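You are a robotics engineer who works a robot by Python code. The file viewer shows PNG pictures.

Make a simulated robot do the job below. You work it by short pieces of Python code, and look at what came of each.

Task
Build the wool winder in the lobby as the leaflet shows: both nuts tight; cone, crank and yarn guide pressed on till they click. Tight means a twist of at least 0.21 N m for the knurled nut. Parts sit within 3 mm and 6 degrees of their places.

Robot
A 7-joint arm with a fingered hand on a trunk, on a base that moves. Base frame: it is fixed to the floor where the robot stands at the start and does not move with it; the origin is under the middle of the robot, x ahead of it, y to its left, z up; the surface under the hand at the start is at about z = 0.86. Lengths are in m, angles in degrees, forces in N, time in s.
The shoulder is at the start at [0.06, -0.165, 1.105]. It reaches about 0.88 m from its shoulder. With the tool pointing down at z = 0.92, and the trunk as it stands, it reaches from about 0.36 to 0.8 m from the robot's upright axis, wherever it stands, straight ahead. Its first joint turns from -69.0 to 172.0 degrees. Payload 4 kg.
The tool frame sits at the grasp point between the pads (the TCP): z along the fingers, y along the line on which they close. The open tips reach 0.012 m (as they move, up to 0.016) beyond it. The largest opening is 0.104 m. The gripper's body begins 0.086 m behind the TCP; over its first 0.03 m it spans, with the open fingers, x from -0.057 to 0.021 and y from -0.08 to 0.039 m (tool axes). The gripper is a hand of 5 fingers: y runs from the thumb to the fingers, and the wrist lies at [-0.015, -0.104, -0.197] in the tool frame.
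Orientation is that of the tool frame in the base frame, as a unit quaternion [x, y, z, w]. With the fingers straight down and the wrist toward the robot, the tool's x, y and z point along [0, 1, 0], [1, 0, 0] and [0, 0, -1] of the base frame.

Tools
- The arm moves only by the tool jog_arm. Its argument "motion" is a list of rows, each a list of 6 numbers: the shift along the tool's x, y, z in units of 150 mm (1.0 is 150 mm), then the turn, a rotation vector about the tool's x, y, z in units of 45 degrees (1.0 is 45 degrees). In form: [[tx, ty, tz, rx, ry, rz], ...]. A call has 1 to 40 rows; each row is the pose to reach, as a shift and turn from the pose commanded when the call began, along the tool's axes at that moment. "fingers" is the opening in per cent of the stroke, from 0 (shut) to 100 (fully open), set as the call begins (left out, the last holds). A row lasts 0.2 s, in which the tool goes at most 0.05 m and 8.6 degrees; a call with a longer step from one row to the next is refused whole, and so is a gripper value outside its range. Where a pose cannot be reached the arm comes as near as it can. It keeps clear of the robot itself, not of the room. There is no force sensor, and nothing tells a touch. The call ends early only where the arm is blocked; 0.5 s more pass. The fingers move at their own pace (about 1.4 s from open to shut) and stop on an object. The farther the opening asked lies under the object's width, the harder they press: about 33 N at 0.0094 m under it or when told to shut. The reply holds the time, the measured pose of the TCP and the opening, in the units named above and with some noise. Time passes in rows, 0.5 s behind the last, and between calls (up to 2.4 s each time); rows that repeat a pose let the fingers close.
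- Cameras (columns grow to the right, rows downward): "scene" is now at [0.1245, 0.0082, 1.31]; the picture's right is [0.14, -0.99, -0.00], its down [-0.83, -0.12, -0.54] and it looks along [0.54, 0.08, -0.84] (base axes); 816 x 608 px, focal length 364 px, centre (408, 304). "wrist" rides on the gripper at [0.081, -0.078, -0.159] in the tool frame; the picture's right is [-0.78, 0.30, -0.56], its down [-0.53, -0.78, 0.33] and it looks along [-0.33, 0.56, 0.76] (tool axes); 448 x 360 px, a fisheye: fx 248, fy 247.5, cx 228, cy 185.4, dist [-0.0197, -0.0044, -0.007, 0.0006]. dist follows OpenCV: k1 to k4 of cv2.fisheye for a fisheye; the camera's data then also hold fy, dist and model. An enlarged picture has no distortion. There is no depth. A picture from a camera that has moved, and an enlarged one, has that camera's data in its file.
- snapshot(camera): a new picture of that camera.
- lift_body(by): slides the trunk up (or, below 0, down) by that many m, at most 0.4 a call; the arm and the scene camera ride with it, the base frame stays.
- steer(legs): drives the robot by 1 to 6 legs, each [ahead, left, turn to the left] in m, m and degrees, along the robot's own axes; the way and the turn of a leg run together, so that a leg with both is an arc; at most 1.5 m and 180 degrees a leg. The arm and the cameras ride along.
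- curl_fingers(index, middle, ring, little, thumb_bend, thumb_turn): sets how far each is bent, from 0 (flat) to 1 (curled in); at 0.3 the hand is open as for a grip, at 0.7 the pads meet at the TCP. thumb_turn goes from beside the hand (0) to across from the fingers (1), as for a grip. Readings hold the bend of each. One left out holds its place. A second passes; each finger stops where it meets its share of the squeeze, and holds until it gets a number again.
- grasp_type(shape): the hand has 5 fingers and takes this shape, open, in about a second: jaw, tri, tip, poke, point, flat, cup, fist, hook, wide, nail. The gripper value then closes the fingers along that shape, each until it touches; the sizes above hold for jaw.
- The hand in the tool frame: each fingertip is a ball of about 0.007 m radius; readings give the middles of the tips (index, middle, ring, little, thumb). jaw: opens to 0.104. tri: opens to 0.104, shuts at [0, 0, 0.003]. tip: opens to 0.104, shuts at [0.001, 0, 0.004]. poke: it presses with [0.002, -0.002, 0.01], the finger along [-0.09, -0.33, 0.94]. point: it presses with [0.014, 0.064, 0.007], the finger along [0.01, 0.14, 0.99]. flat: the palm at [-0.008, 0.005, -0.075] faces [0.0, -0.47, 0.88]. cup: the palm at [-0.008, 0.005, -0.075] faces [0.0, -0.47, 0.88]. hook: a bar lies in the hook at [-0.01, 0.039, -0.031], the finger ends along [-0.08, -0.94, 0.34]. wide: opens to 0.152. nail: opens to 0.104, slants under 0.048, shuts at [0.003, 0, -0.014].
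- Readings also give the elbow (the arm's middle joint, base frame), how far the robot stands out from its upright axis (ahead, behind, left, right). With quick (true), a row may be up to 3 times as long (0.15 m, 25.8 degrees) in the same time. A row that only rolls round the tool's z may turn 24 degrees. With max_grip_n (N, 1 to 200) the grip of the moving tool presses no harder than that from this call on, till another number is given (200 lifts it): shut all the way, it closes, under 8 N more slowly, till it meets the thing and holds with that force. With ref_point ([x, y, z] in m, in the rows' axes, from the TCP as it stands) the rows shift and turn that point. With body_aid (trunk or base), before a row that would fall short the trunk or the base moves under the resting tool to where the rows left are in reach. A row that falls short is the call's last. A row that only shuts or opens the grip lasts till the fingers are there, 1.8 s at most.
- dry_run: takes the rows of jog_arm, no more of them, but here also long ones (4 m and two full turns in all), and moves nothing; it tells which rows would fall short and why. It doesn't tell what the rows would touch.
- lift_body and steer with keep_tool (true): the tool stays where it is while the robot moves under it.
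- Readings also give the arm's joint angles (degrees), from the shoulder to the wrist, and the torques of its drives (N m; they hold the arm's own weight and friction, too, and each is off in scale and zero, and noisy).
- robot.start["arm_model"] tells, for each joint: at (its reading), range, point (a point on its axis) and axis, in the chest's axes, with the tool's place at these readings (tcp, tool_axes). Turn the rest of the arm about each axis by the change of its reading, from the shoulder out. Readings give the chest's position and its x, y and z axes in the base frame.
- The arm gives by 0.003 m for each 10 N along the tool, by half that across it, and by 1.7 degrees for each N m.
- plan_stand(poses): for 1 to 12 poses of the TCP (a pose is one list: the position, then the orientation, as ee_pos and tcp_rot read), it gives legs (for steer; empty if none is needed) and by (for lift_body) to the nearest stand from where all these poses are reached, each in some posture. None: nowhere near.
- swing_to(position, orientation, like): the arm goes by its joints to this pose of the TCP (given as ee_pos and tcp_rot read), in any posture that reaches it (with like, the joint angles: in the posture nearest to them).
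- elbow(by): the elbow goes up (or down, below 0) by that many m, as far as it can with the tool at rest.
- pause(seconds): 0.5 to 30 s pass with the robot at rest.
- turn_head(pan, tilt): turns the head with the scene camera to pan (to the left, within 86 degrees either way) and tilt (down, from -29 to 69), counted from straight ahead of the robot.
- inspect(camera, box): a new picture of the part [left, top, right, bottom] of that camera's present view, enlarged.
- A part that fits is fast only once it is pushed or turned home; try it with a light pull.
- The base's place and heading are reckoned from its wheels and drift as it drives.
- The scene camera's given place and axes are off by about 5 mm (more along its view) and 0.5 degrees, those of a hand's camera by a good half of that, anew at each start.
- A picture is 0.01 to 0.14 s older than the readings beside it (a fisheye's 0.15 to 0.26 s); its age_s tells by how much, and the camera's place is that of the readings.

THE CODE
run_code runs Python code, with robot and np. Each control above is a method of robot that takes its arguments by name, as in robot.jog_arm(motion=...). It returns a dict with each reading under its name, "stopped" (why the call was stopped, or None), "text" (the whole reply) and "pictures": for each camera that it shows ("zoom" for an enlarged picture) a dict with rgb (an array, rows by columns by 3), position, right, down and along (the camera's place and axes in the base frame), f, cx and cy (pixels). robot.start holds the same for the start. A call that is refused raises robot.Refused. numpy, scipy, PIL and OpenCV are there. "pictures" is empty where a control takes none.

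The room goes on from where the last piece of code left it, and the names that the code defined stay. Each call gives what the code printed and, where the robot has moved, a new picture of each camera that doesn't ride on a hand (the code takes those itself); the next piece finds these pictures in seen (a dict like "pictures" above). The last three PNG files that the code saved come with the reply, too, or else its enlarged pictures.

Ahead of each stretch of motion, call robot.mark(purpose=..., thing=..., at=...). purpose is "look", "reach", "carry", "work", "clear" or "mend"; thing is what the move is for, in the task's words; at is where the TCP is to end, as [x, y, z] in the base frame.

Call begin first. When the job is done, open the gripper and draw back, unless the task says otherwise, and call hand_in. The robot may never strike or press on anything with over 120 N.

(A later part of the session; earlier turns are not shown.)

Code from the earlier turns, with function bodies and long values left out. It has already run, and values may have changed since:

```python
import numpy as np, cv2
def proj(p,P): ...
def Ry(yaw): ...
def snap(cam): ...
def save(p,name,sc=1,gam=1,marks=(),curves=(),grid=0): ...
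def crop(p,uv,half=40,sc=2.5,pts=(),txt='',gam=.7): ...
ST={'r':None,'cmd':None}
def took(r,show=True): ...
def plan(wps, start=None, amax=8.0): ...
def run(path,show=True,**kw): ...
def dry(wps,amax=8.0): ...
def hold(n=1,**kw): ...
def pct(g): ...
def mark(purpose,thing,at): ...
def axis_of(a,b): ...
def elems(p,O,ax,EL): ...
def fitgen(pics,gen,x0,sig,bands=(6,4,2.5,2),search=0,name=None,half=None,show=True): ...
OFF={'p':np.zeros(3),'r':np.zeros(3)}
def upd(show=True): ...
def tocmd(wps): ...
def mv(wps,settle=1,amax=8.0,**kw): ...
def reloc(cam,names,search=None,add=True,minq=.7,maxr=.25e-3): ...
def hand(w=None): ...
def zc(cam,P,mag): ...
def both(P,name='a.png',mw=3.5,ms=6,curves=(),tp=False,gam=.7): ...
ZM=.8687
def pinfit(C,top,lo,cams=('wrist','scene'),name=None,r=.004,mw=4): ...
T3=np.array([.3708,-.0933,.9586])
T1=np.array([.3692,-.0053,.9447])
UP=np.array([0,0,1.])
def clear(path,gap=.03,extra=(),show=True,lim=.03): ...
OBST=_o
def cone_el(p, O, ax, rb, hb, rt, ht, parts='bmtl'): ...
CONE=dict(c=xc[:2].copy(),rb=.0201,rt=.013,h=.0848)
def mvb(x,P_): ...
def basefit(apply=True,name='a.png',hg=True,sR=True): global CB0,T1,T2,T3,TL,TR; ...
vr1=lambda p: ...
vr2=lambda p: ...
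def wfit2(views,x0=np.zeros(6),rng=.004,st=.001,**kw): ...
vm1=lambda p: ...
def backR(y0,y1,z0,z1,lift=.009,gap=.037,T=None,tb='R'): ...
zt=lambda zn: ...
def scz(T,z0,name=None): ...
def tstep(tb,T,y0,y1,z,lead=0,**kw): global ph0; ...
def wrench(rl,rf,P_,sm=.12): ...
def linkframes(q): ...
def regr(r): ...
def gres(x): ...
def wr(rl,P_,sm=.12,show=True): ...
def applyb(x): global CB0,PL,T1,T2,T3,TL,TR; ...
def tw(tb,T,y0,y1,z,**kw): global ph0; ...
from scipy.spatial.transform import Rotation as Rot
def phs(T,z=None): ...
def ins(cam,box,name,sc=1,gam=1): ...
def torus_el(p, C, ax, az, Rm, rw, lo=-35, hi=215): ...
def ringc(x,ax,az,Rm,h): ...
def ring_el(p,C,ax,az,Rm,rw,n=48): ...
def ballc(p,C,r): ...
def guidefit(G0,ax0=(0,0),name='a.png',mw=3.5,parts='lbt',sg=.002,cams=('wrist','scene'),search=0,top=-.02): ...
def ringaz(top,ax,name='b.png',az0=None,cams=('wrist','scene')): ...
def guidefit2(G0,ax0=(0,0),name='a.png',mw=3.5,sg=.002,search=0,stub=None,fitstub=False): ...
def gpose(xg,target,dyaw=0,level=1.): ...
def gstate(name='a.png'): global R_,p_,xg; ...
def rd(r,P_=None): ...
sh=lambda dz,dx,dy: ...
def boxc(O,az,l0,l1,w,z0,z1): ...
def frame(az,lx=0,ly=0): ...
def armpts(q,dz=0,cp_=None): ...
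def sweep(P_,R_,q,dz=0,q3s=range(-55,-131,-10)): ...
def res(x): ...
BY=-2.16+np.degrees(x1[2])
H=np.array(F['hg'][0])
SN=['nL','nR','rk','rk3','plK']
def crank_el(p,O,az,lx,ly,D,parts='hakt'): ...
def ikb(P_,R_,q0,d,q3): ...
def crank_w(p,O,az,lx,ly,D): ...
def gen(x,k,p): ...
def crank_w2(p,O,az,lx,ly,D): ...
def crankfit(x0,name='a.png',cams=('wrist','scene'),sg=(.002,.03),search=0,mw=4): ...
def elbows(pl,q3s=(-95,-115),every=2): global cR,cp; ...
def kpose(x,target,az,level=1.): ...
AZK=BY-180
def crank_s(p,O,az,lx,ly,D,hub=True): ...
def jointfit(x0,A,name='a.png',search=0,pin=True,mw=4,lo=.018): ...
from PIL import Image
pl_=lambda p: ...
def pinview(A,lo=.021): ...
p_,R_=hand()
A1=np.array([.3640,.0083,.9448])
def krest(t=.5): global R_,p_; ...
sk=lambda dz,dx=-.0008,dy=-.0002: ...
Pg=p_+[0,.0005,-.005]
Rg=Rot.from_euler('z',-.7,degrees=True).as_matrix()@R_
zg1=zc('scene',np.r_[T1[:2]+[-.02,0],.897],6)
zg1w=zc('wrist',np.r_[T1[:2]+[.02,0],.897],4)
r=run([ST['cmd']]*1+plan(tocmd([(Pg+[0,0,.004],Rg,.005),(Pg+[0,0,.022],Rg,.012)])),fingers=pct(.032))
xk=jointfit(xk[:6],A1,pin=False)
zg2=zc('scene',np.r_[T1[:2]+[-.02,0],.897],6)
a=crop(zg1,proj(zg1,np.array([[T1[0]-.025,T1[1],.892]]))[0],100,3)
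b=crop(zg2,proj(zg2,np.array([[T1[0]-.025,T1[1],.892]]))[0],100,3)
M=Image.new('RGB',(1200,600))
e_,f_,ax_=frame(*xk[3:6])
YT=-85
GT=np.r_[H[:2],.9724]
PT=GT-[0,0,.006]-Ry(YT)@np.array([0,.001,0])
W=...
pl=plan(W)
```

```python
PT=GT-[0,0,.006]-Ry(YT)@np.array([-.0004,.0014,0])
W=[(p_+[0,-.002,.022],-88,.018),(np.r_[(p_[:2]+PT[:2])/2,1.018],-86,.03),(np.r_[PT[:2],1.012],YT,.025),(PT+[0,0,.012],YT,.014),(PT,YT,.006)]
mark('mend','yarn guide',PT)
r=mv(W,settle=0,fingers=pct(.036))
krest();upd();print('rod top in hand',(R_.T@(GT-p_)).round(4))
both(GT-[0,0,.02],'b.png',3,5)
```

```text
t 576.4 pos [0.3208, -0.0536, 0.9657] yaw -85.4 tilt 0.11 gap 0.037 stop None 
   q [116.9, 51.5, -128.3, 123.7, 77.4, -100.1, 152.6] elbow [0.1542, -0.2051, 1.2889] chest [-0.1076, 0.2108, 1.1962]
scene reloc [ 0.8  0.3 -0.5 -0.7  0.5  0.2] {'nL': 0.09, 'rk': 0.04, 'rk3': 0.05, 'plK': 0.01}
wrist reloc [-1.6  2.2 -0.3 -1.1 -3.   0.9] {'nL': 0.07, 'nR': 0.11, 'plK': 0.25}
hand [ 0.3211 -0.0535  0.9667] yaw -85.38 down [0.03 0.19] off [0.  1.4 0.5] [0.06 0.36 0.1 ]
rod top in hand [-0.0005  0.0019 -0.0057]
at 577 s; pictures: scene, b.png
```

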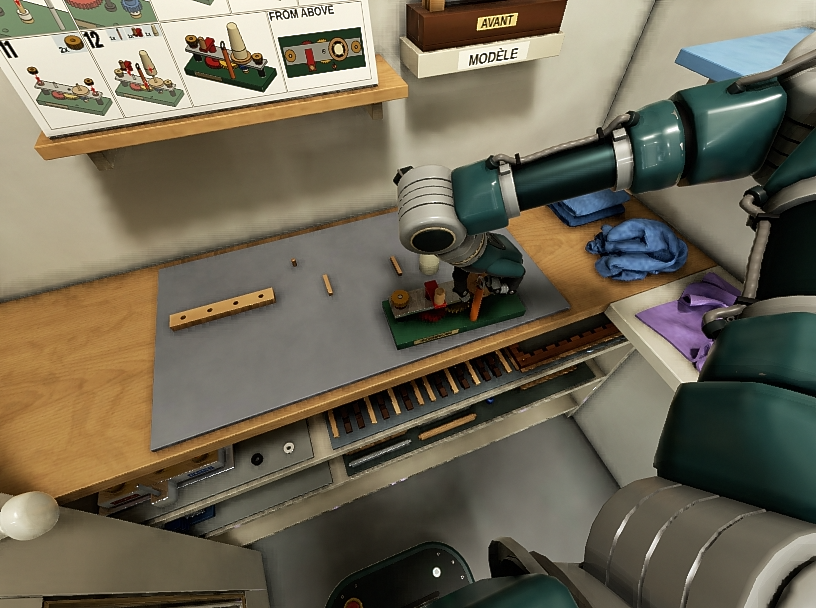

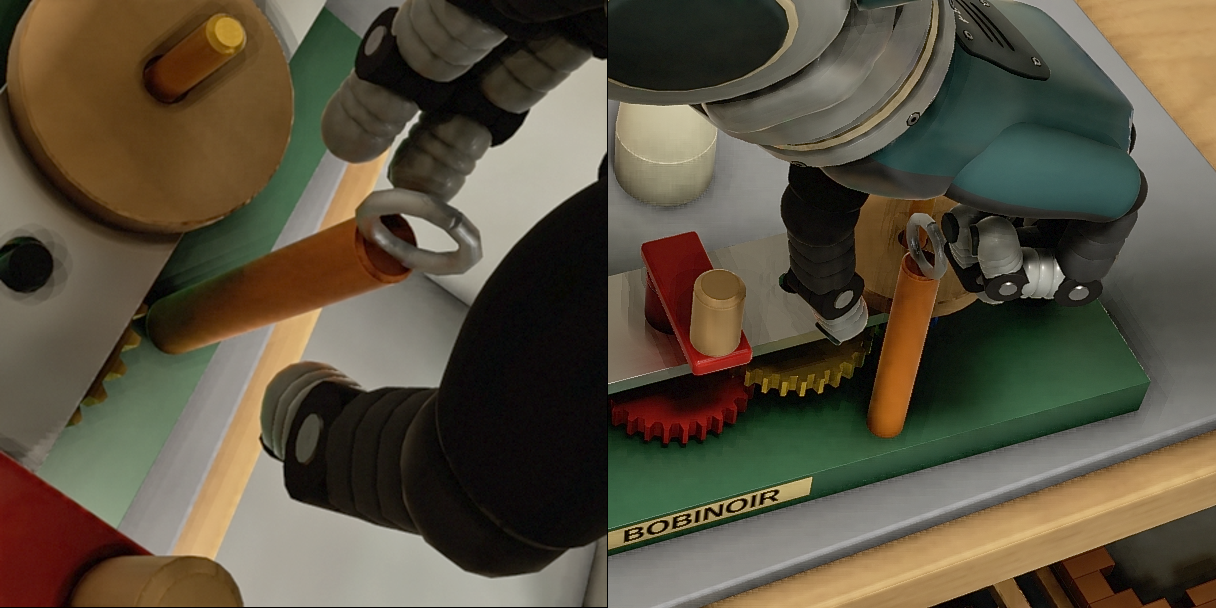

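```python
xg=guidefit2(GT,(0,0));zG0=xg[2]
RG=(.0090,.0088,.0019)
az=ringaz(xg[:3],UP,name='c.png',az0=0.);az=ringaz(xg[:3],UP,name=None,az0=0.,cams=('wrist',));az=ringaz(xg[:3],UP,name=None,az0=0.,cams=('scene',));print('base',BY)
xp3,_=pinfit(T3,T3[2],.024,cams=('wrist',),name='b.png');print((xp3[:3]-T3)*1e3)
```

```text
fit [ 0.3208 -0.0554  0.9718 -0.0037  0.0019] sd [0.08 0.09 0.12 1.26 1.35] q [np.float64(0.54), np.float64(0.92)]
top [ 0.3208 -0.0554  0.9718] lean [-0.21  0.11] shoulder [ 0.3211 -0.0556  0.8861] tip-hole mm [  0.31  -0.18 -13.53] in hand [-0.0005  0.0018 -0.0051] [-0.003 -0.005 -1.   ]
fit [ 0.0194  0.0002 -0.0002] sd [5.28 0.05 0.03] q [np.float64(0.58), np.float64(0.58)]
ring azimuth 1.1
fit [ 0.0134  0.0001 -0.0002] sd [5.54 0.06 0.04] q [np.float64(0.58)]
ring azimuth 0.8
fit [ 0.0432  0.0002 -0.0002] sd [10.63  0.1   0.07] q [np.float64(0.67)]
ring azimuth 2.5
base -2.639476105176828
fit [ 0.3599 -0.0793  0.9584 -0.0016  0.0007] sd [0.16 0.5  0.73 3.17 4.83] q [np.float64(0.89)]
[ 0.1304  0.0368 -0.2174]
at 577 s; pictures: a.png, c.png, b.png
```

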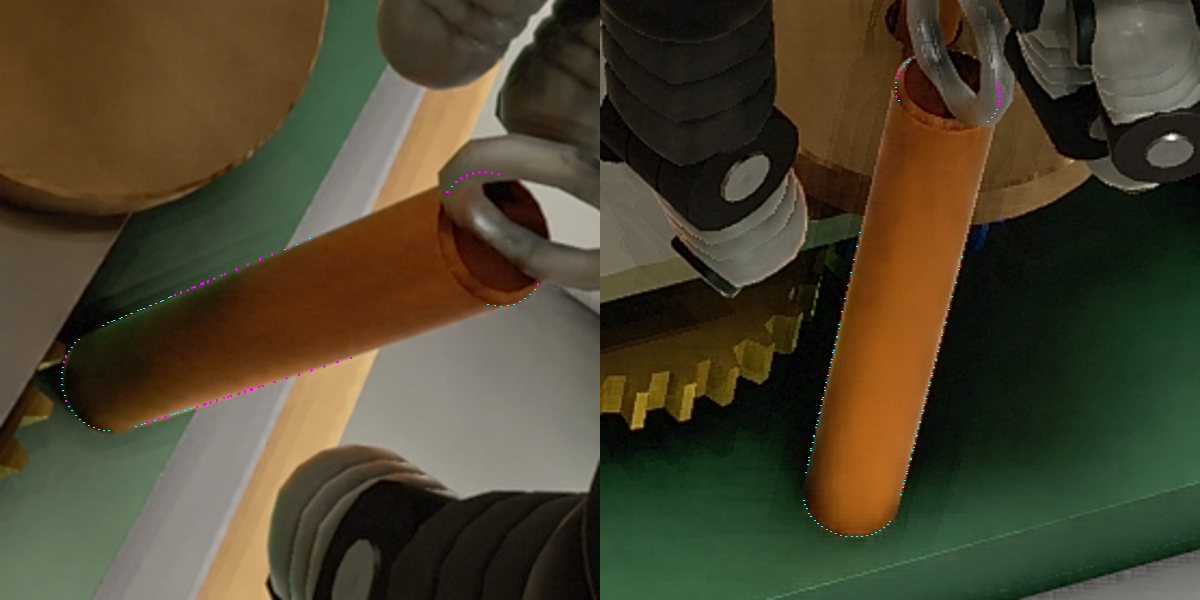

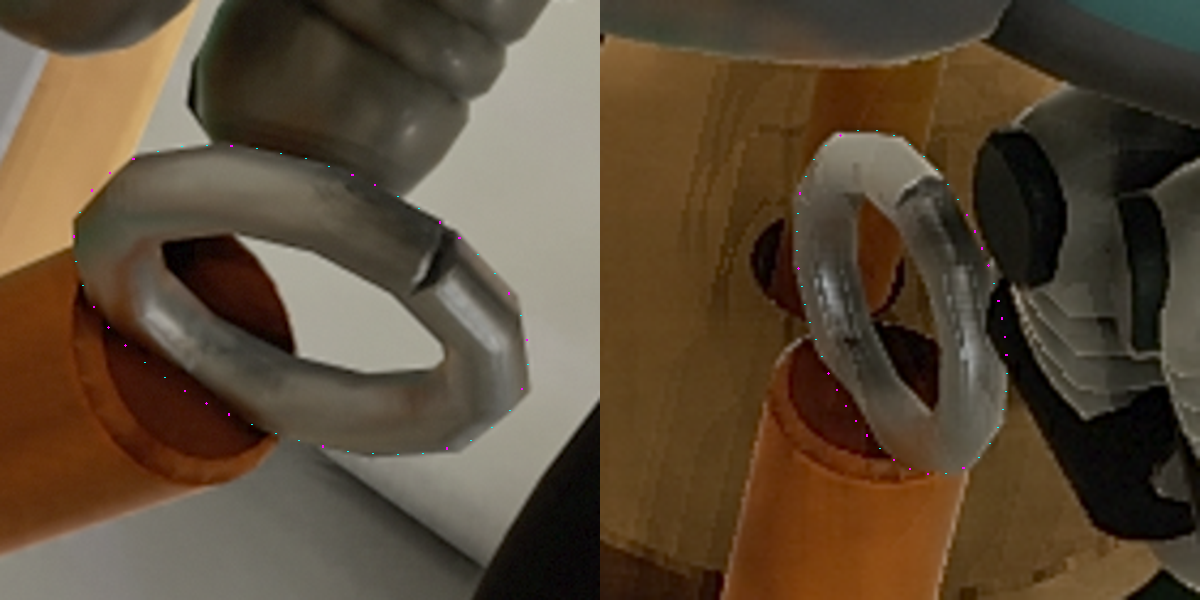

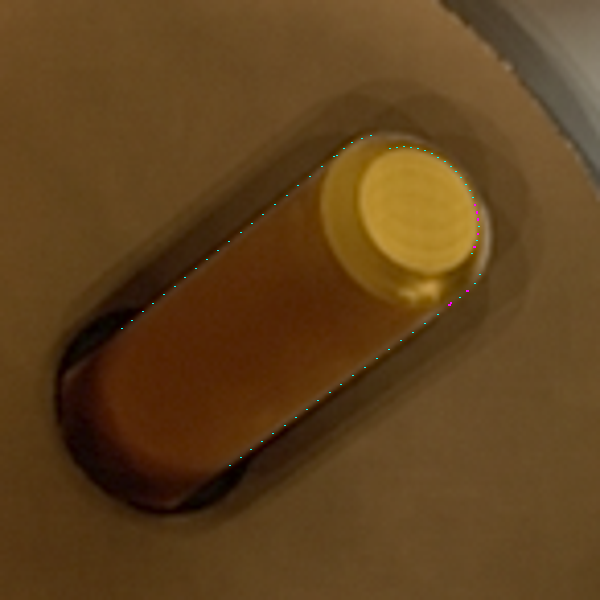

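```python
def gz(name='a.png'):
    z=zc('scene',H+[0,0,.045],6)
    gen=lambda x,k,p:elems(p,np.r_[H[:2],H[2]+x[2]],axis_of(x[0],x[1]),[('l',.0065,.003,.06),('c',.0063,0,0,70),('c',.0063,0,0,50)])
    x,_=fitgen([z],gen,[0,0,0],[.002,.002,.002],name=name,show=False,bands=(8,6,4,3,2));print('guide rise mm %.2f'%(x[2]*1e3),'lean',np.degrees(x[:2]).round(2));return x
gz(None)
r=hold(1,fingers=0,max_grip_n=7);rd(r);z0=r['ee_pos'][2]
pc,Rc=ST['cmd']
r=run([(pc+[0,0,.0018],Rc)]*2);rd(r)
krest(0);gz();both(GT-[0,0,.02],'b.png',3,5)
```

```text
guide rise mm 0.04 lean [0.01 0.02]
t 579.2 pos [0.3209, -0.054, 0.9658] yaw -85.4 tilt 0.11 gap 0.004 stop None 
   q [116.9, 51.5, -128.3, 123.7, 77.4, -100.1, 152.7] elbow [0.1542, -0.2051, 1.2889] chest [-0.1075, 0.2104, 1.1962]
t 579.2 [0.3209, -0.054, 0.9658] gap 0.004 [10.4  7.4  6. ] [-9.   9.2  2.7] [  0.1 -11.6   2.4] F(base, on the part) [-1.6  2.   0.7] M [ 0.   -0.07  0.06] None
t 580.1 pos [0.32, -0.0529, 0.9674] yaw -85.4 tilt 0.23 gap 0.0033 stop None 
   q [117.1, 51.6, -128.3, 123.8, 77.5, -100.2, 152.6] elbow [0.1542, -0.2051, 1.2889] chest [-0.1084, 0.2108, 1.1975]
t 580.1 [0.32, -0.0529, 0.9674] gap 0.0033 [10.1  7.3  3.5] [-9.   9.2  2.7] [  0.1 -11.6   2.4] F(base, on the part) [-1.4  0.6  4.5] M [ 0.   -0.   -0.04] None
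scene reloc [ 0.7  0.2 -0.5 -0.7  0.7  0.3] {'nL': 0.04, 'rk': 0.04, 'rk3': 0.02, 'plK': 0.04}
wrist reloc [-0.6  0.7  1.2  0.2 -2.3  0.2] {'nL': 0.08, 'nR': 0.09, 'plK': 0.23}
guide rise mm -0.06 lean [-0.05 -0.06]
at 580 s; pictures: scene, a.png, b.png
```

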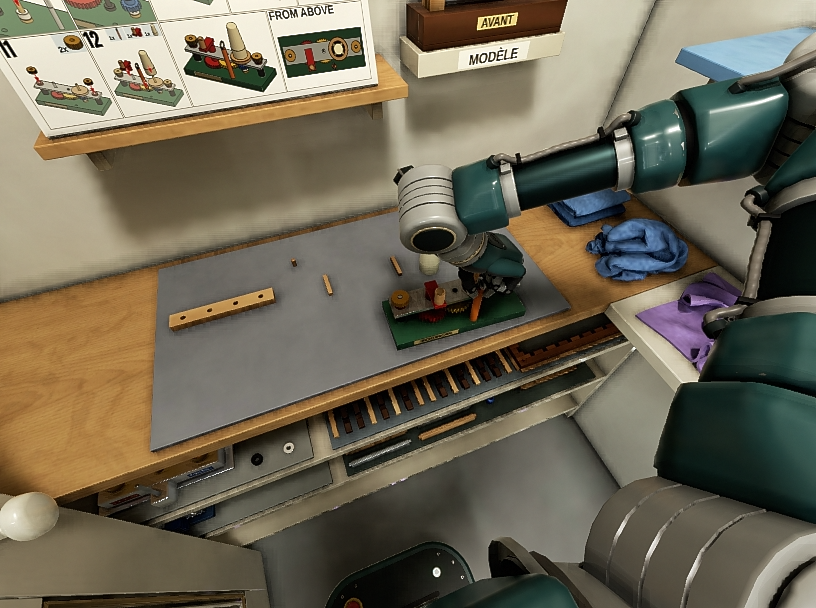

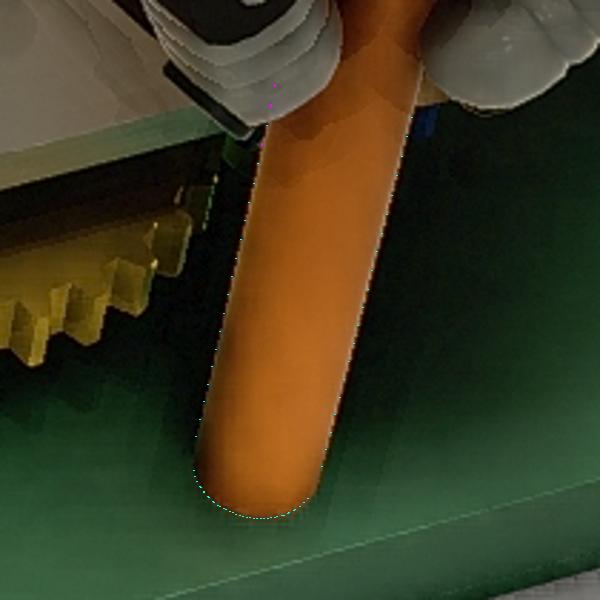

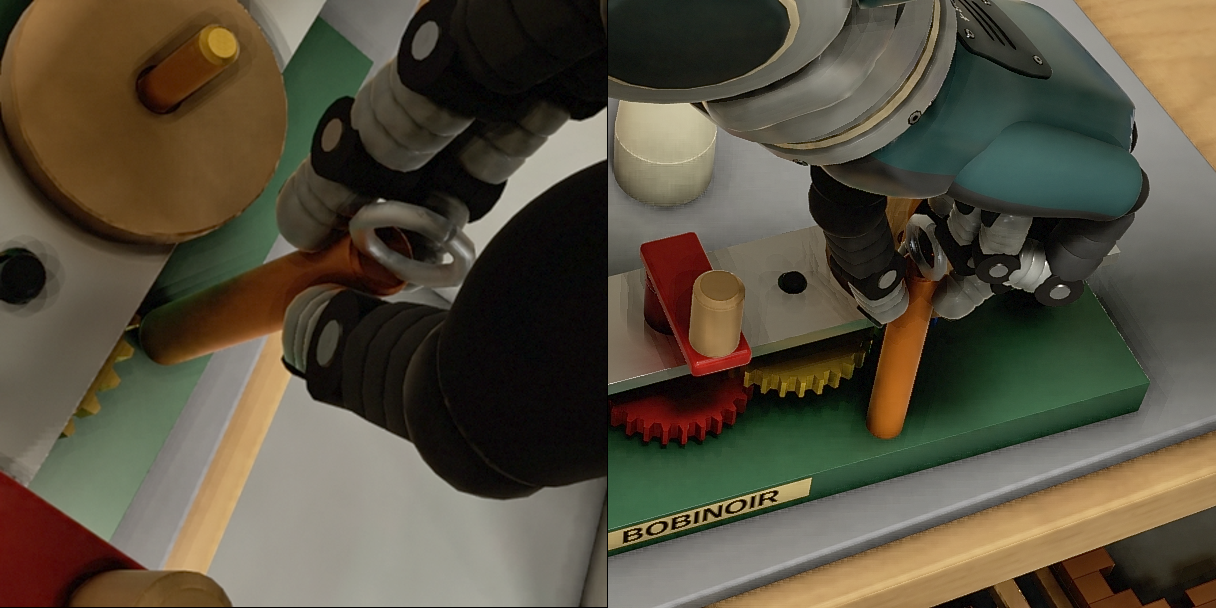

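```python
xg=guidefit2(GT,(0,0));az=ringaz(xg[:3],UP,name='c.png',az0=0.)
print(CONE)
z=zc('scene',np.array([.476,-.036,.91]),6);save(z,'b.png',1)
```

```text
fit [ 0.3207 -0.0555  0.9719 -0.0027  0.0018] sd [0.08 0.08 0.13 1.36 1.24] q [np.float64(0.48), np.float64(0.88)]
top [ 0.3207 -0.0555  0.9719] lean [-0.16  0.1 ] shoulder [ 0.3209 -0.0556  0.8862] tip-hole mm [  0.13  -0.2  -13.39] in hand [-0.0009  0.001  -0.0048] [-0.002 -0.004 -1.   ]
fit [ 0.0223 -0.     -0.0001] sd [5.11 0.05 0.03] q [np.float64(0.65), np.float64(0.6)]
ring azimuth 1.3
{'c': array([ 0.4759, -0.0362]), 'rb': 0.0201, 'rt': 0.013, 'h': 0.0848}
at 580 s; pictures: a.png, c.png, b.png
```

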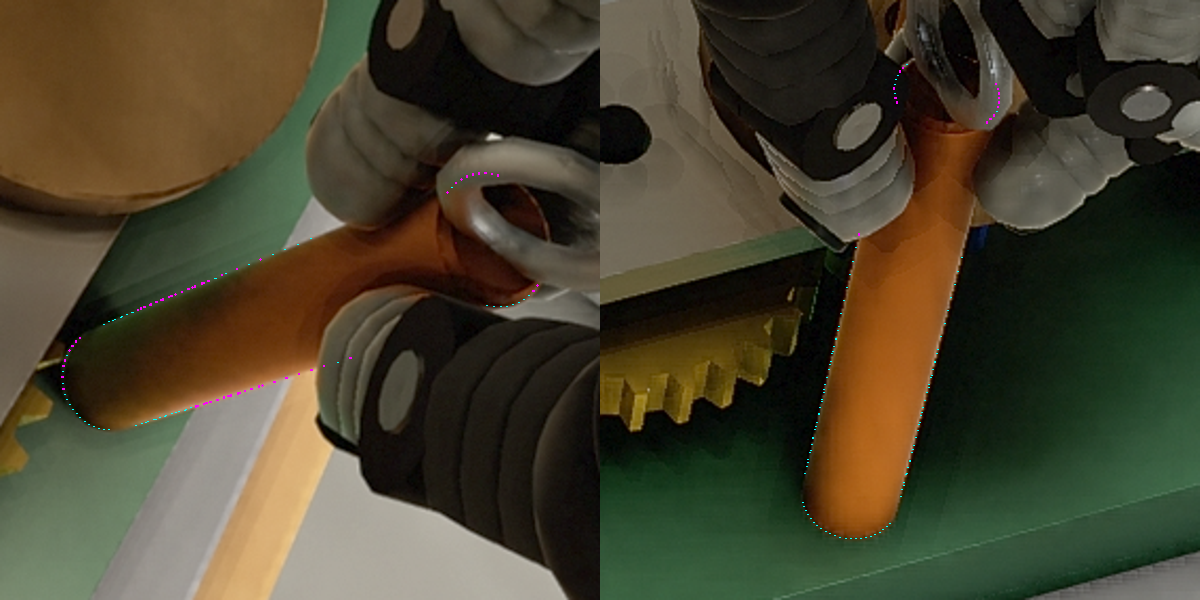

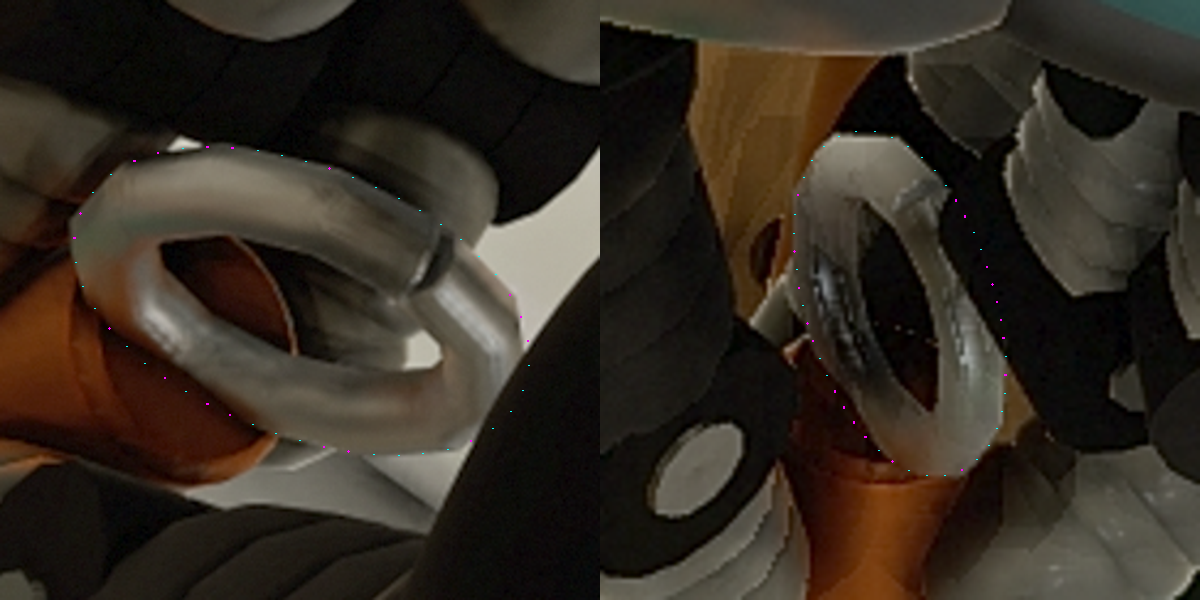

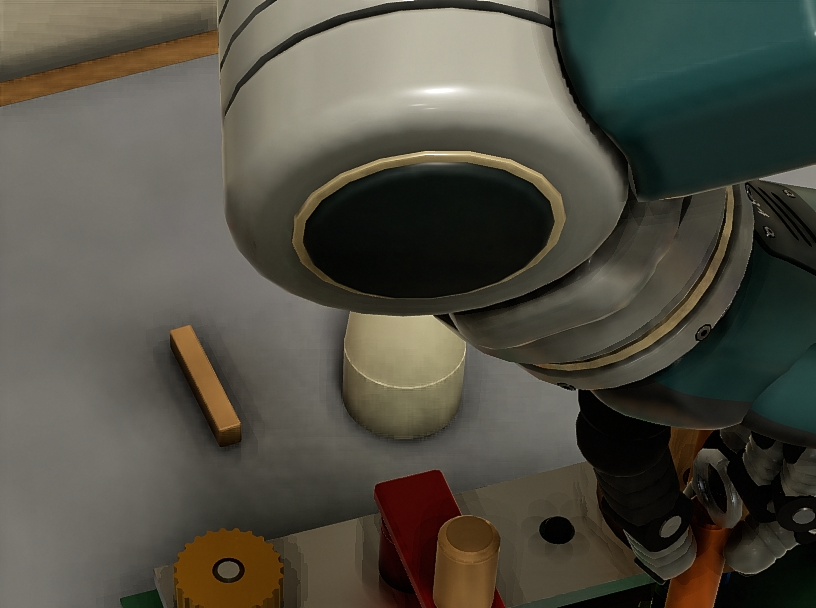

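```python
CC=np.r_[CONE['c'],ZM];YN=-58
z=zc('scene',CC+[0,0,.02],6)
gen=lambda x,k,p:elems(p,np.r_[x[:2],ZM],UP,[('c',.0198,.0004,0,75),('l',.0201,.004,.02)])
x,_=fitgen([z],gen,[*CC[:2]],[.002,.002],name='a.png');CC[:2]=x
PC=CC+[0,0,.0848-.0105]-Ry(YN)@np.array([-.0003,.0008,0])
W=[(p_+[0,0,.012],R_,.008),(p_+[.002,0,.048],-82,.02),(np.array([.43,-.04,1.005]),-62,.04),(PC+[0,0,.035],YN,.02),(PC+[0,0,.012],YN,.012),(PC,YN,.007)]
pl=plan(W,start=(p_,R_));dry(tocmd(W));clear(pl,.046);elbows(pl,q3s=(-128,-105),every=4);print(len(pl))
```

```text
fit [ 0.475  -0.0361] sd [0.15 0.08] q [np.float64(0.91)]
every row is in reach
fingertips at the last pose, as now bent (base frame): [[0.487, -0.036, 0.938], [0.472, -0.048, 0.939], [0.45, -0.045, 1.007], [0.44, -0.051, 1.012], [0.469, -0.026, 0.939]]
clearance mm (row, sphere): {'cone': (1, 10, 25), 'h3': (26, 0, 25), 'guide': (14, 0, 25), 'ring': (8, 0, 28), 'knob': (11, 0, 20), 'crank': (18, 0, 21)} of 13
-128 [([0.15, -0.21, 1.29], 14), ([0.15, -0.2, 1.31], 19), ([0.19, -0.17, 1.3], 19), ([0.2, -0.16, 1.28], 19), ([0.2, -0.16, 1.28], 19)]
-105 [([0.15, -0.23, 1.22], 2), ([0.16, -0.22, 1.24], 7), ([0.19, -0.19, 1.23], 21), ([0.2, -0.19, 1.21], 23), ([0.2, -0.19, 1.21], 23)]
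13
at 580 s; pictures: scene, a.png
```

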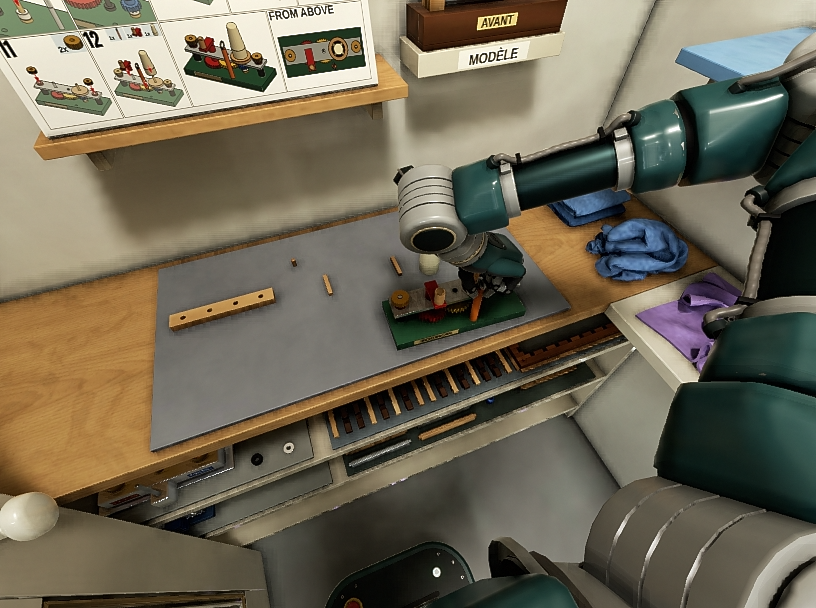

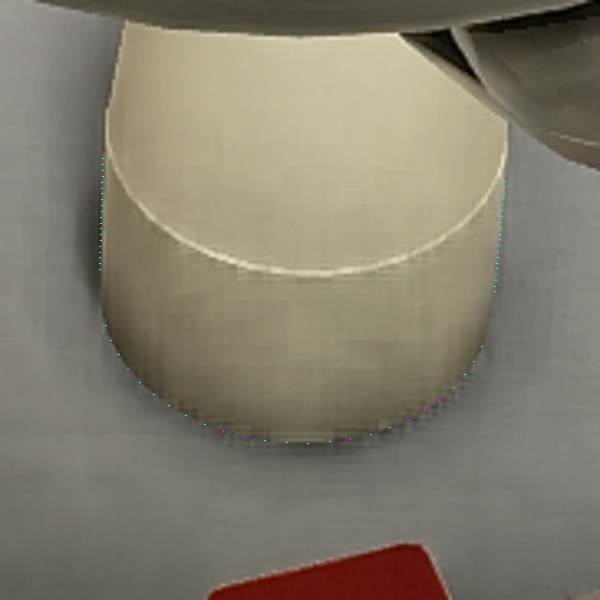

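```python
mark('reach','cone',PC)
OFF['p']=np.array([0,.001,.0003])
st=(pc.copy(),Rc)
r=run([st,st]+plan(tocmd(W),start=st),fingers=pct(.046),max_grip_n=16)
took(robot.pause(seconds=.5),False)
reloc('scene',SN,add=False);save(snap('wrist'),'c.png',2)
reloc('wrist',['nL','nR','plK'],add=False,search=25,maxr=.0006,minq=.5);upd();p_,R_=hand()
both(CC+[0,0,.05],'b.png',2.5,5)
```

```text
t 583.6 pos [0.4753, -0.0354, 0.9414] yaw -57.8 tilt 0.11 gap 0.046 stop None 
   q [106.5, 42.5, -122.7, 99.1, 64.0, -82.6, 118.3] elbow [0.2017, -0.1679, 1.2638] chest [-0.1076, 0.2128, 1.1965]
scene reloc [ 0.8  0.3 -0.4 -0.6  0.4  0. ] {'nL': 0.09, 'nR': 0.08, 'rk': 0.03, 'rk3': 0.03, 'plK': 0.09}
wrist reloc [-0.9  1.3 -0.6 -1.4 -0.6  0.7] {'plK': 0.01}
hand [ 0.4768 -0.035   0.9414] yaw -57.74 down [ 0.02 -0.03] off [ 2.   1.2 -1.3] [0.03 0.35 0.36]
at 584 s; pictures: scene, c.png, b.png
```

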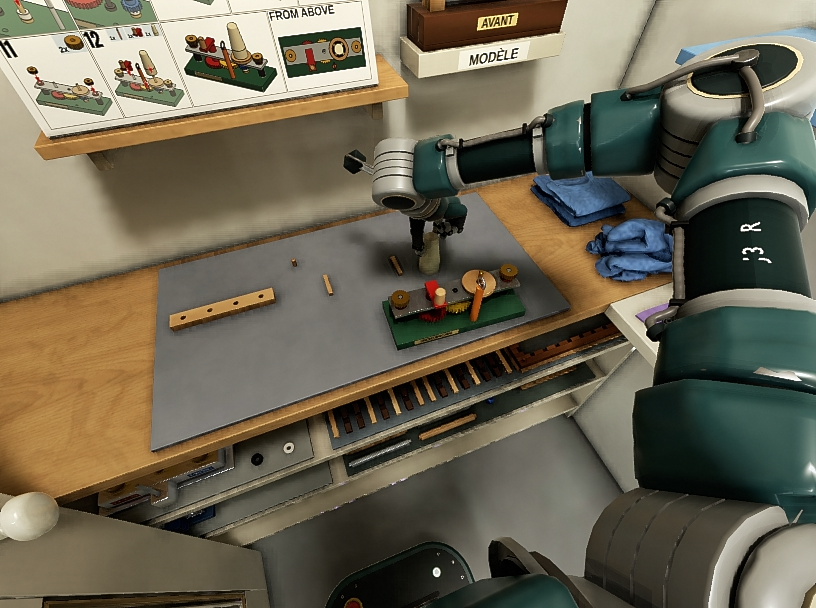

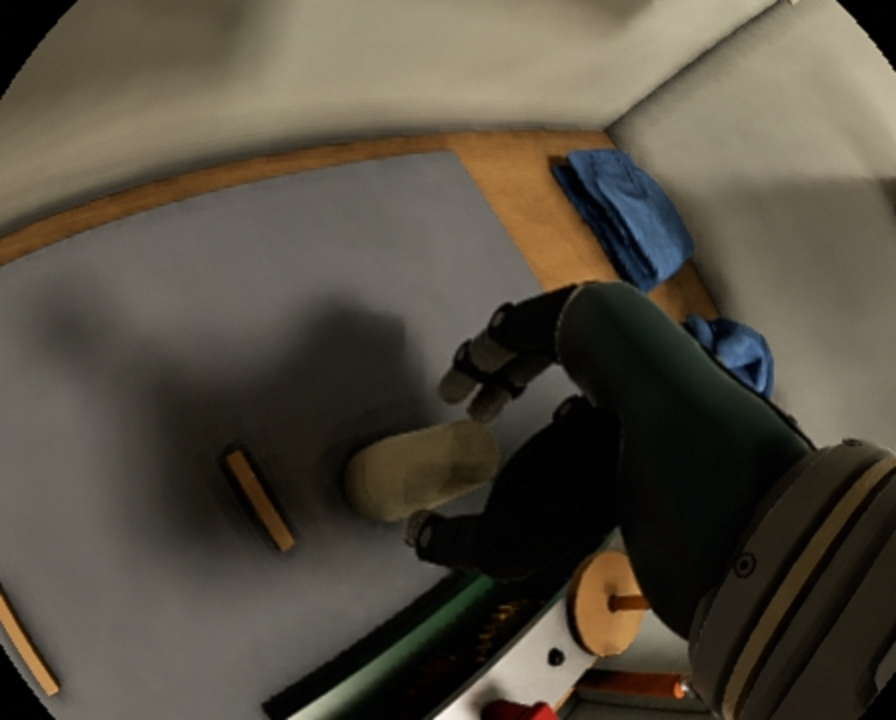

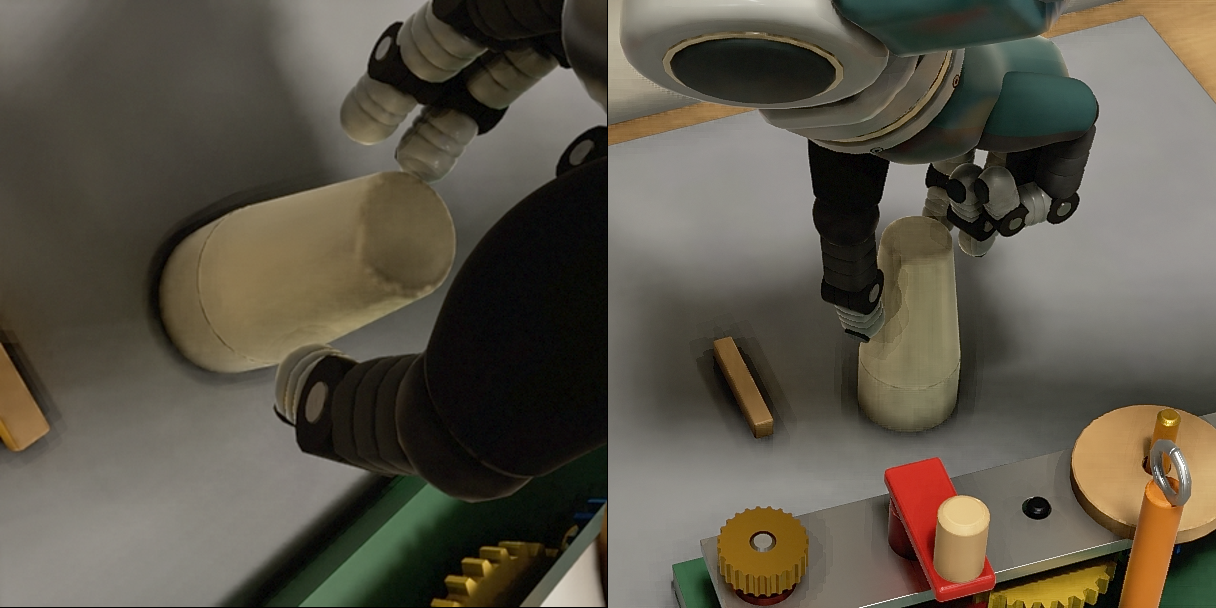

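```python
both(CC+np.array([0,0,.045]),'a.png',mw=1.6,ms=3.5)
both(np.array([0.3599,-0.0793,0.945]),'b.png',mw=2.5,ms=6)
s=snap('scene');save(s,'c.png',1.5,0.8)
```

```text
at 584 s; pictures: a.png, b.png, c.png
```

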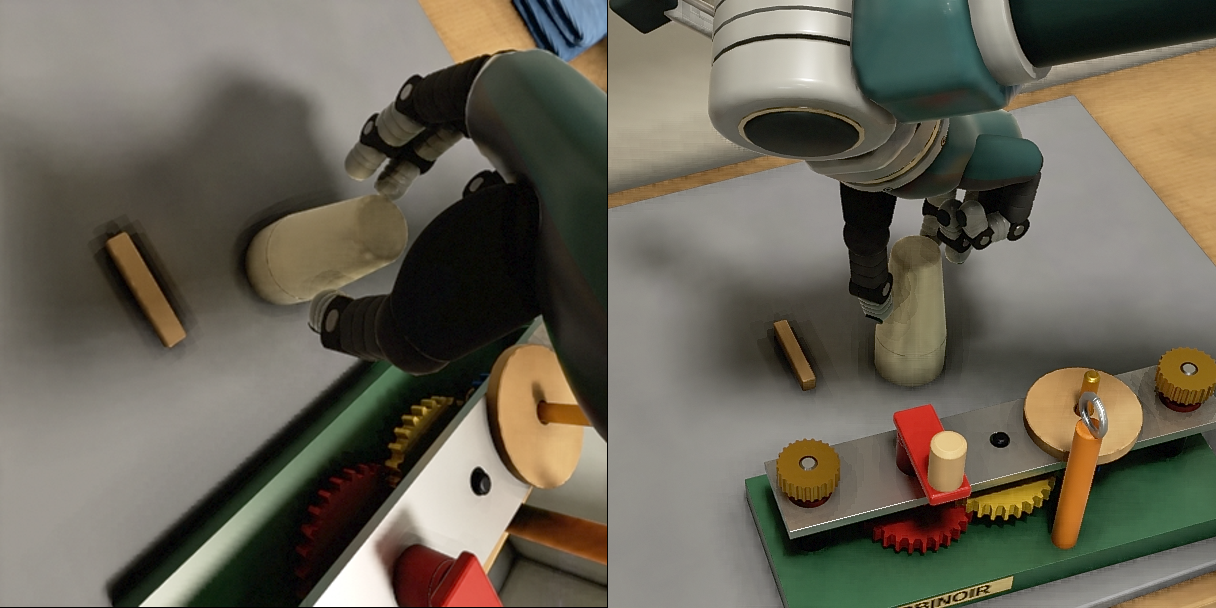

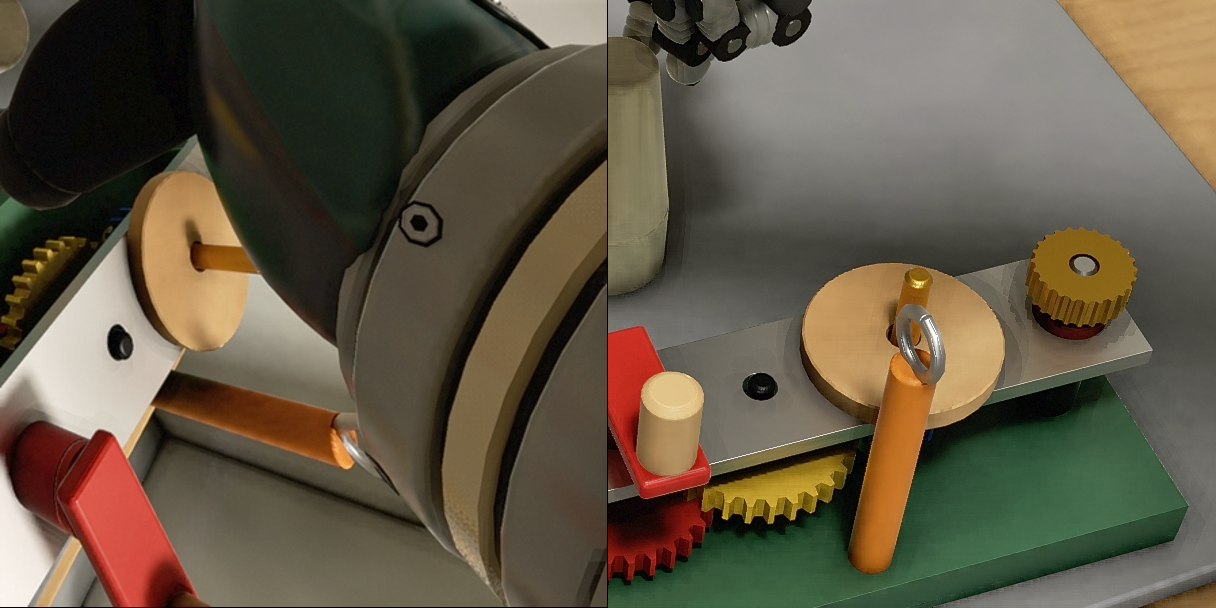

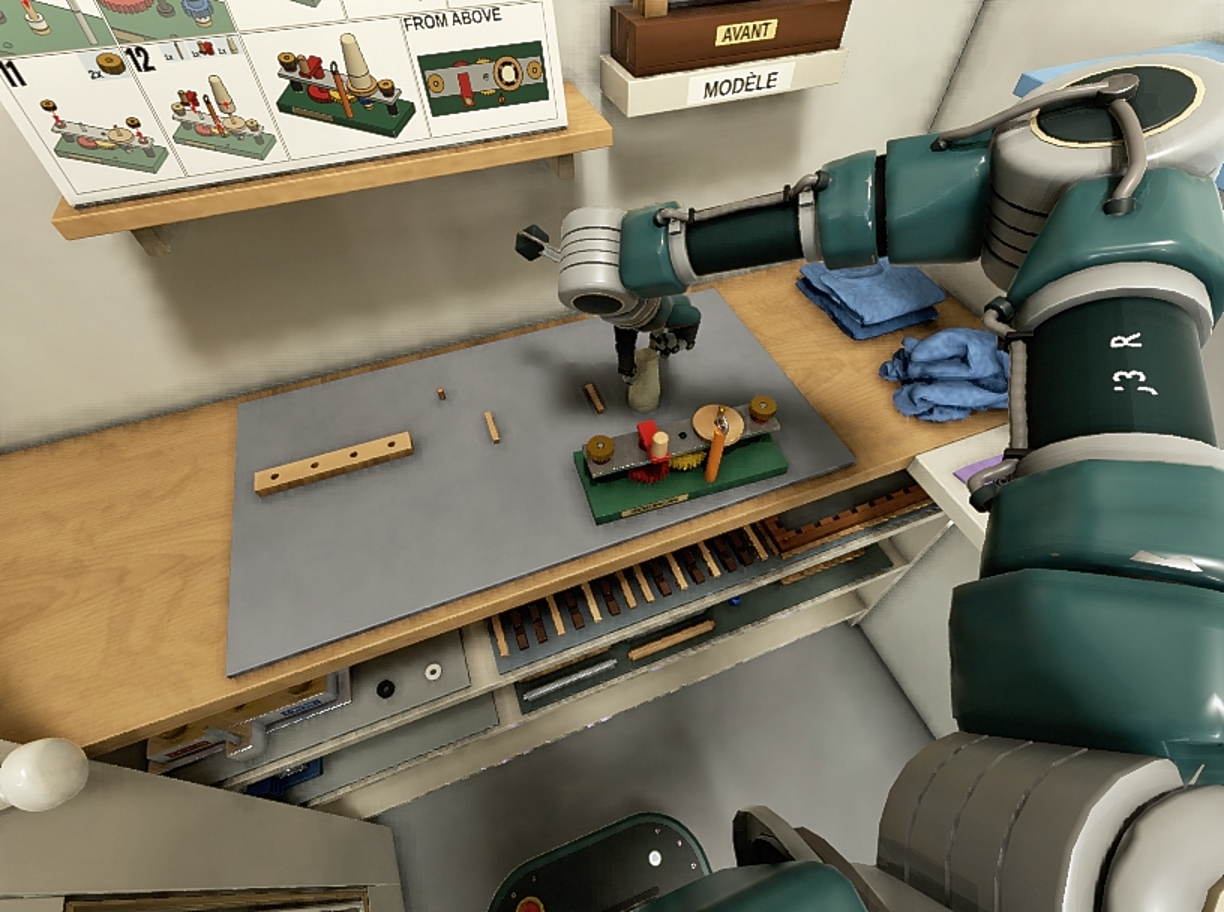

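```python
reloc('scene',SN,add=False)
p_,R_=hand();print('hand',p_, R_.round(3))
RB,HB,RT,HT=.0201,.024,.013,.0848
def conefit(x0,name='a.png',search=0,cams=('wrist','scene'),parts='bltc',sig=[.003,.003,.002,.03,.03],mw=2.5,bands=(8,6,4,3,2,2)):
    ax=axis_of(x0[3],x0[4]);pics=[zc(c,np.array(x0[:3])+ax*.035,mw if c=='wrist' else 6) for c in cams]
    gen=lambda x,k,p:cone_el(p,x[:3],axis_of(x[3],x[4]),RB,HB,RT,HT,parts)
    x,_=fitgen(pics,gen,list(x0),sig,bands=bands,name=name,search=search,show=False);p_,R_=hand();ax=axis_of(x[3],x[4])
    print('foot',x[:3].round(4),'lean',np.degrees(x[3:5]).round(2),'in hand foot',(R_.T@(x[:3]-p_)).round(4),'top',(R_.T@(x[:3]+ax*HT-p_)).round(4),(R_.T@ax).round(3));return x
xc=conefit([*CC,0,0],sig=[.003,.003,.001,.003,.003],search=10)
xp=pinfit([.3599,-.0793],.9585,.006,cams=('scene',),name='b.png');print(xp)
```

```text
scene reloc [ 0.8  0.3 -0.4 -0.6  0.4  0. ] {'nL': 0.09, 'nR': 0.08, 'rk': 0.02, 'rk3': 0.04, 'plK': 0.09}
hand [ 0.4768 -0.035   0.9414] [[ 0.846  0.534  0.   ]
 [ 0.534 -0.846 -0.001]
 [-0.     0.001 -1.   ]]
foot [ 0.4756 -0.0363  0.8685] lean [-0.08 -0.02] in hand foot [-0.0017  0.0004  0.0729] top [-0.0018  0.0004 -0.0119] [-0.001  0.    -1.   ]
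fit [ 0.3605 -0.0797  0.9584 -0.0001  0.    ] sd [0.7  0.52 0.89 4.98 4.97] q [np.float64(0.7)]
(array([ 0.3605, -0.0797,  0.9584, -0.0001,  0.    ]), [<PIL.Image.Image image mode=RGB size=600x600 at 0x7F190BFAEB70>])
at 584 s; pictures: a.png, b.png
```

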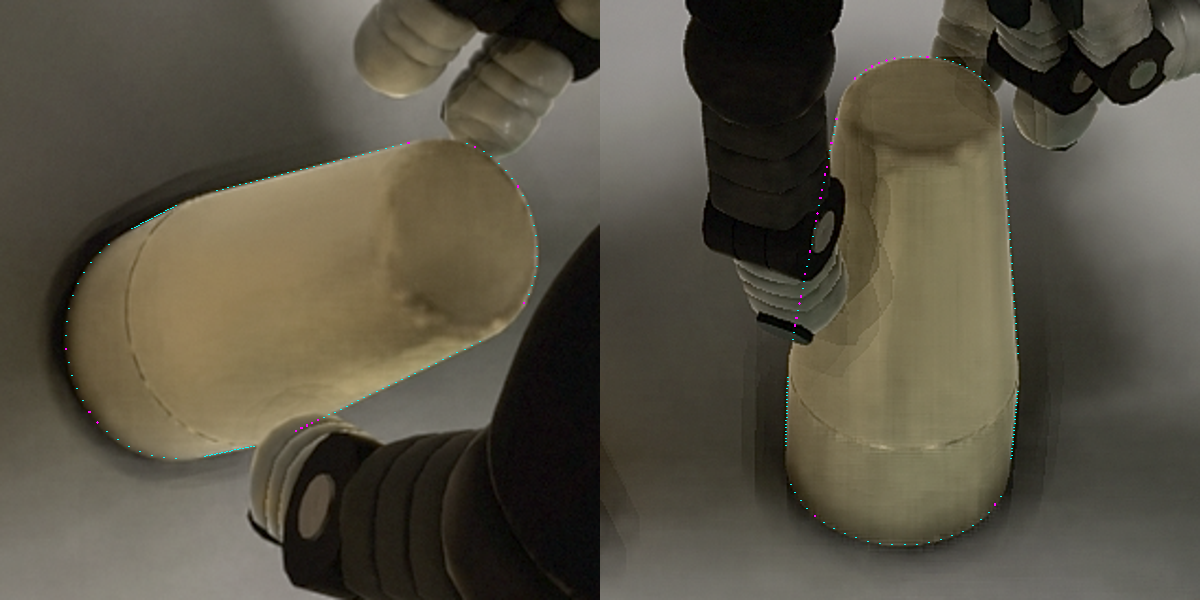

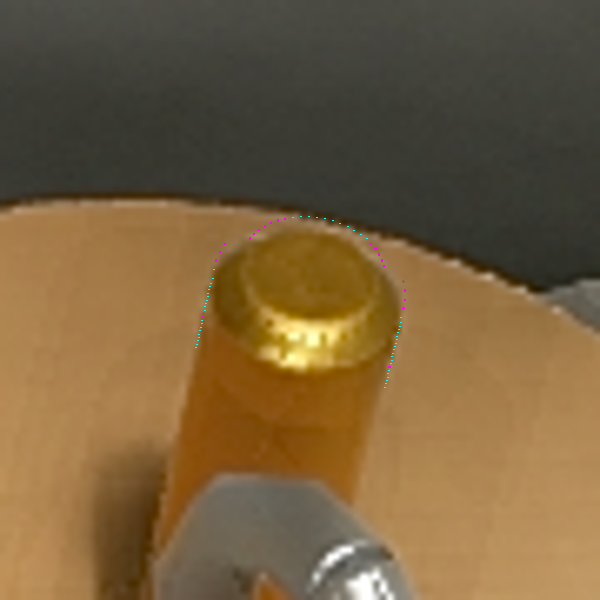

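```python
mark('reach','cone',p_)
r=hold(1,fingers=0,max_grip_n=16);rd(r)
took(robot.pause(seconds=.5),False)
reloc('scene',SN,add=False)
xc=conefit(xc,search=6)
```

```text
t 585.6 pos [0.4754, -0.0354, 0.9416] yaw -57.8 tilt 0.11 gap 0.0227 stop None 
   q [106.5, 42.5, -122.7, 99.0, 64.0, -82.6, 118.2] elbow [0.2034, -0.1709, 1.2606] chest [-0.1076, 0.2129, 1.1965]
t 585.6 [0.4754, -0.0354, 0.9416] gap 0.0227 [ 8.3 18.1  2.9] [-8.9 19.8  3.9] [ -0.6 -19.3   2.5] F(base, on the part) [-0.4 -0.2  0.1] M [ 0.04 -0.03  0.01] None
scene reloc [ 0.7  0.2 -0.4 -0.6  0.5 -0.1] {'nL': 0.07, 'nR': 0.08, 'rk': 0.04, 'rk3': 0.01, 'plK': 0.11}
foot [ 0.4769 -0.0367  0.8671] lean [ 0.11 -0.4 ] in hand foot [-0.0007 -0.0003  0.0751] top [-0.0009  0.0004 -0.0097] [-0.003  0.008 -1.   ]
at 586 s; pictures: scene, a.png
```

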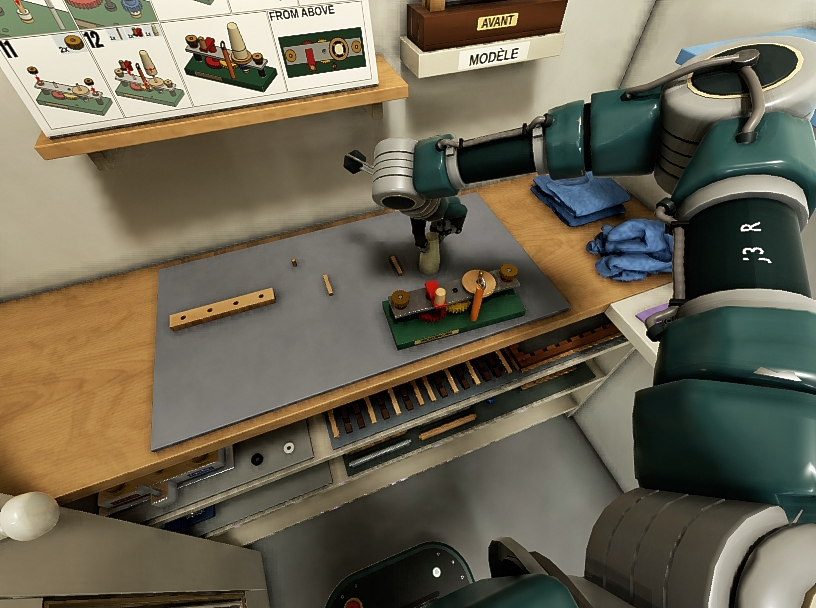

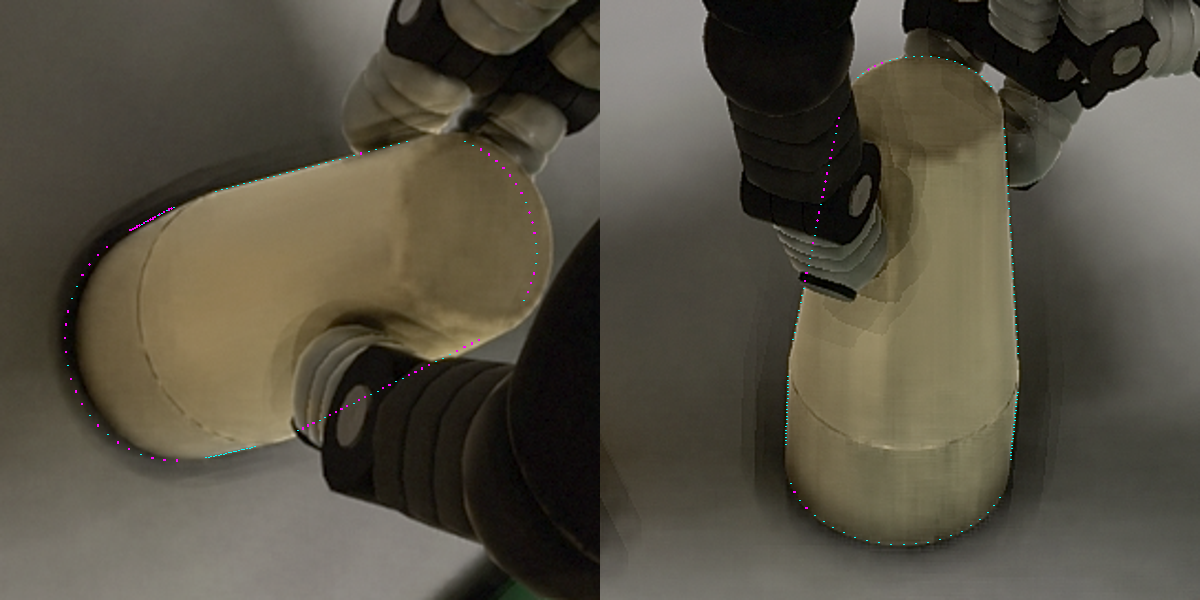

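```python
ZD=.9327
def discel(p,C,r=.029,mid=180,half=80):
    return elems(p,np.r_[C[:2],C[2]],UP,[('c',r,0,mid,half)])
pics=[zc('wrist',np.array([.3599,-.0793,.935]),4),zc('scene',np.array([.3599,-.0793,.940]),6)]
M=Image.new('RGB',(1200,600))
for i,p in enumerate(pics):
    C=np.array([.3599,-.0793,ZD])
    E=np.concatenate([elems(p,C,UP,[('c',.029,0,0,180),('c',.029,-.008,0,80),('l',.004,0,.025),('c',.003,.0258,0,180)])[0]])
    M.paste(crop(p,proj(p,C+[0,0,.005]).reshape(-1),170 if i==0 else 150,2,E).resize((600,600)),(600*i,0))
M.save('d.png')
```

```text
at 586 s; pictures: d.png
```

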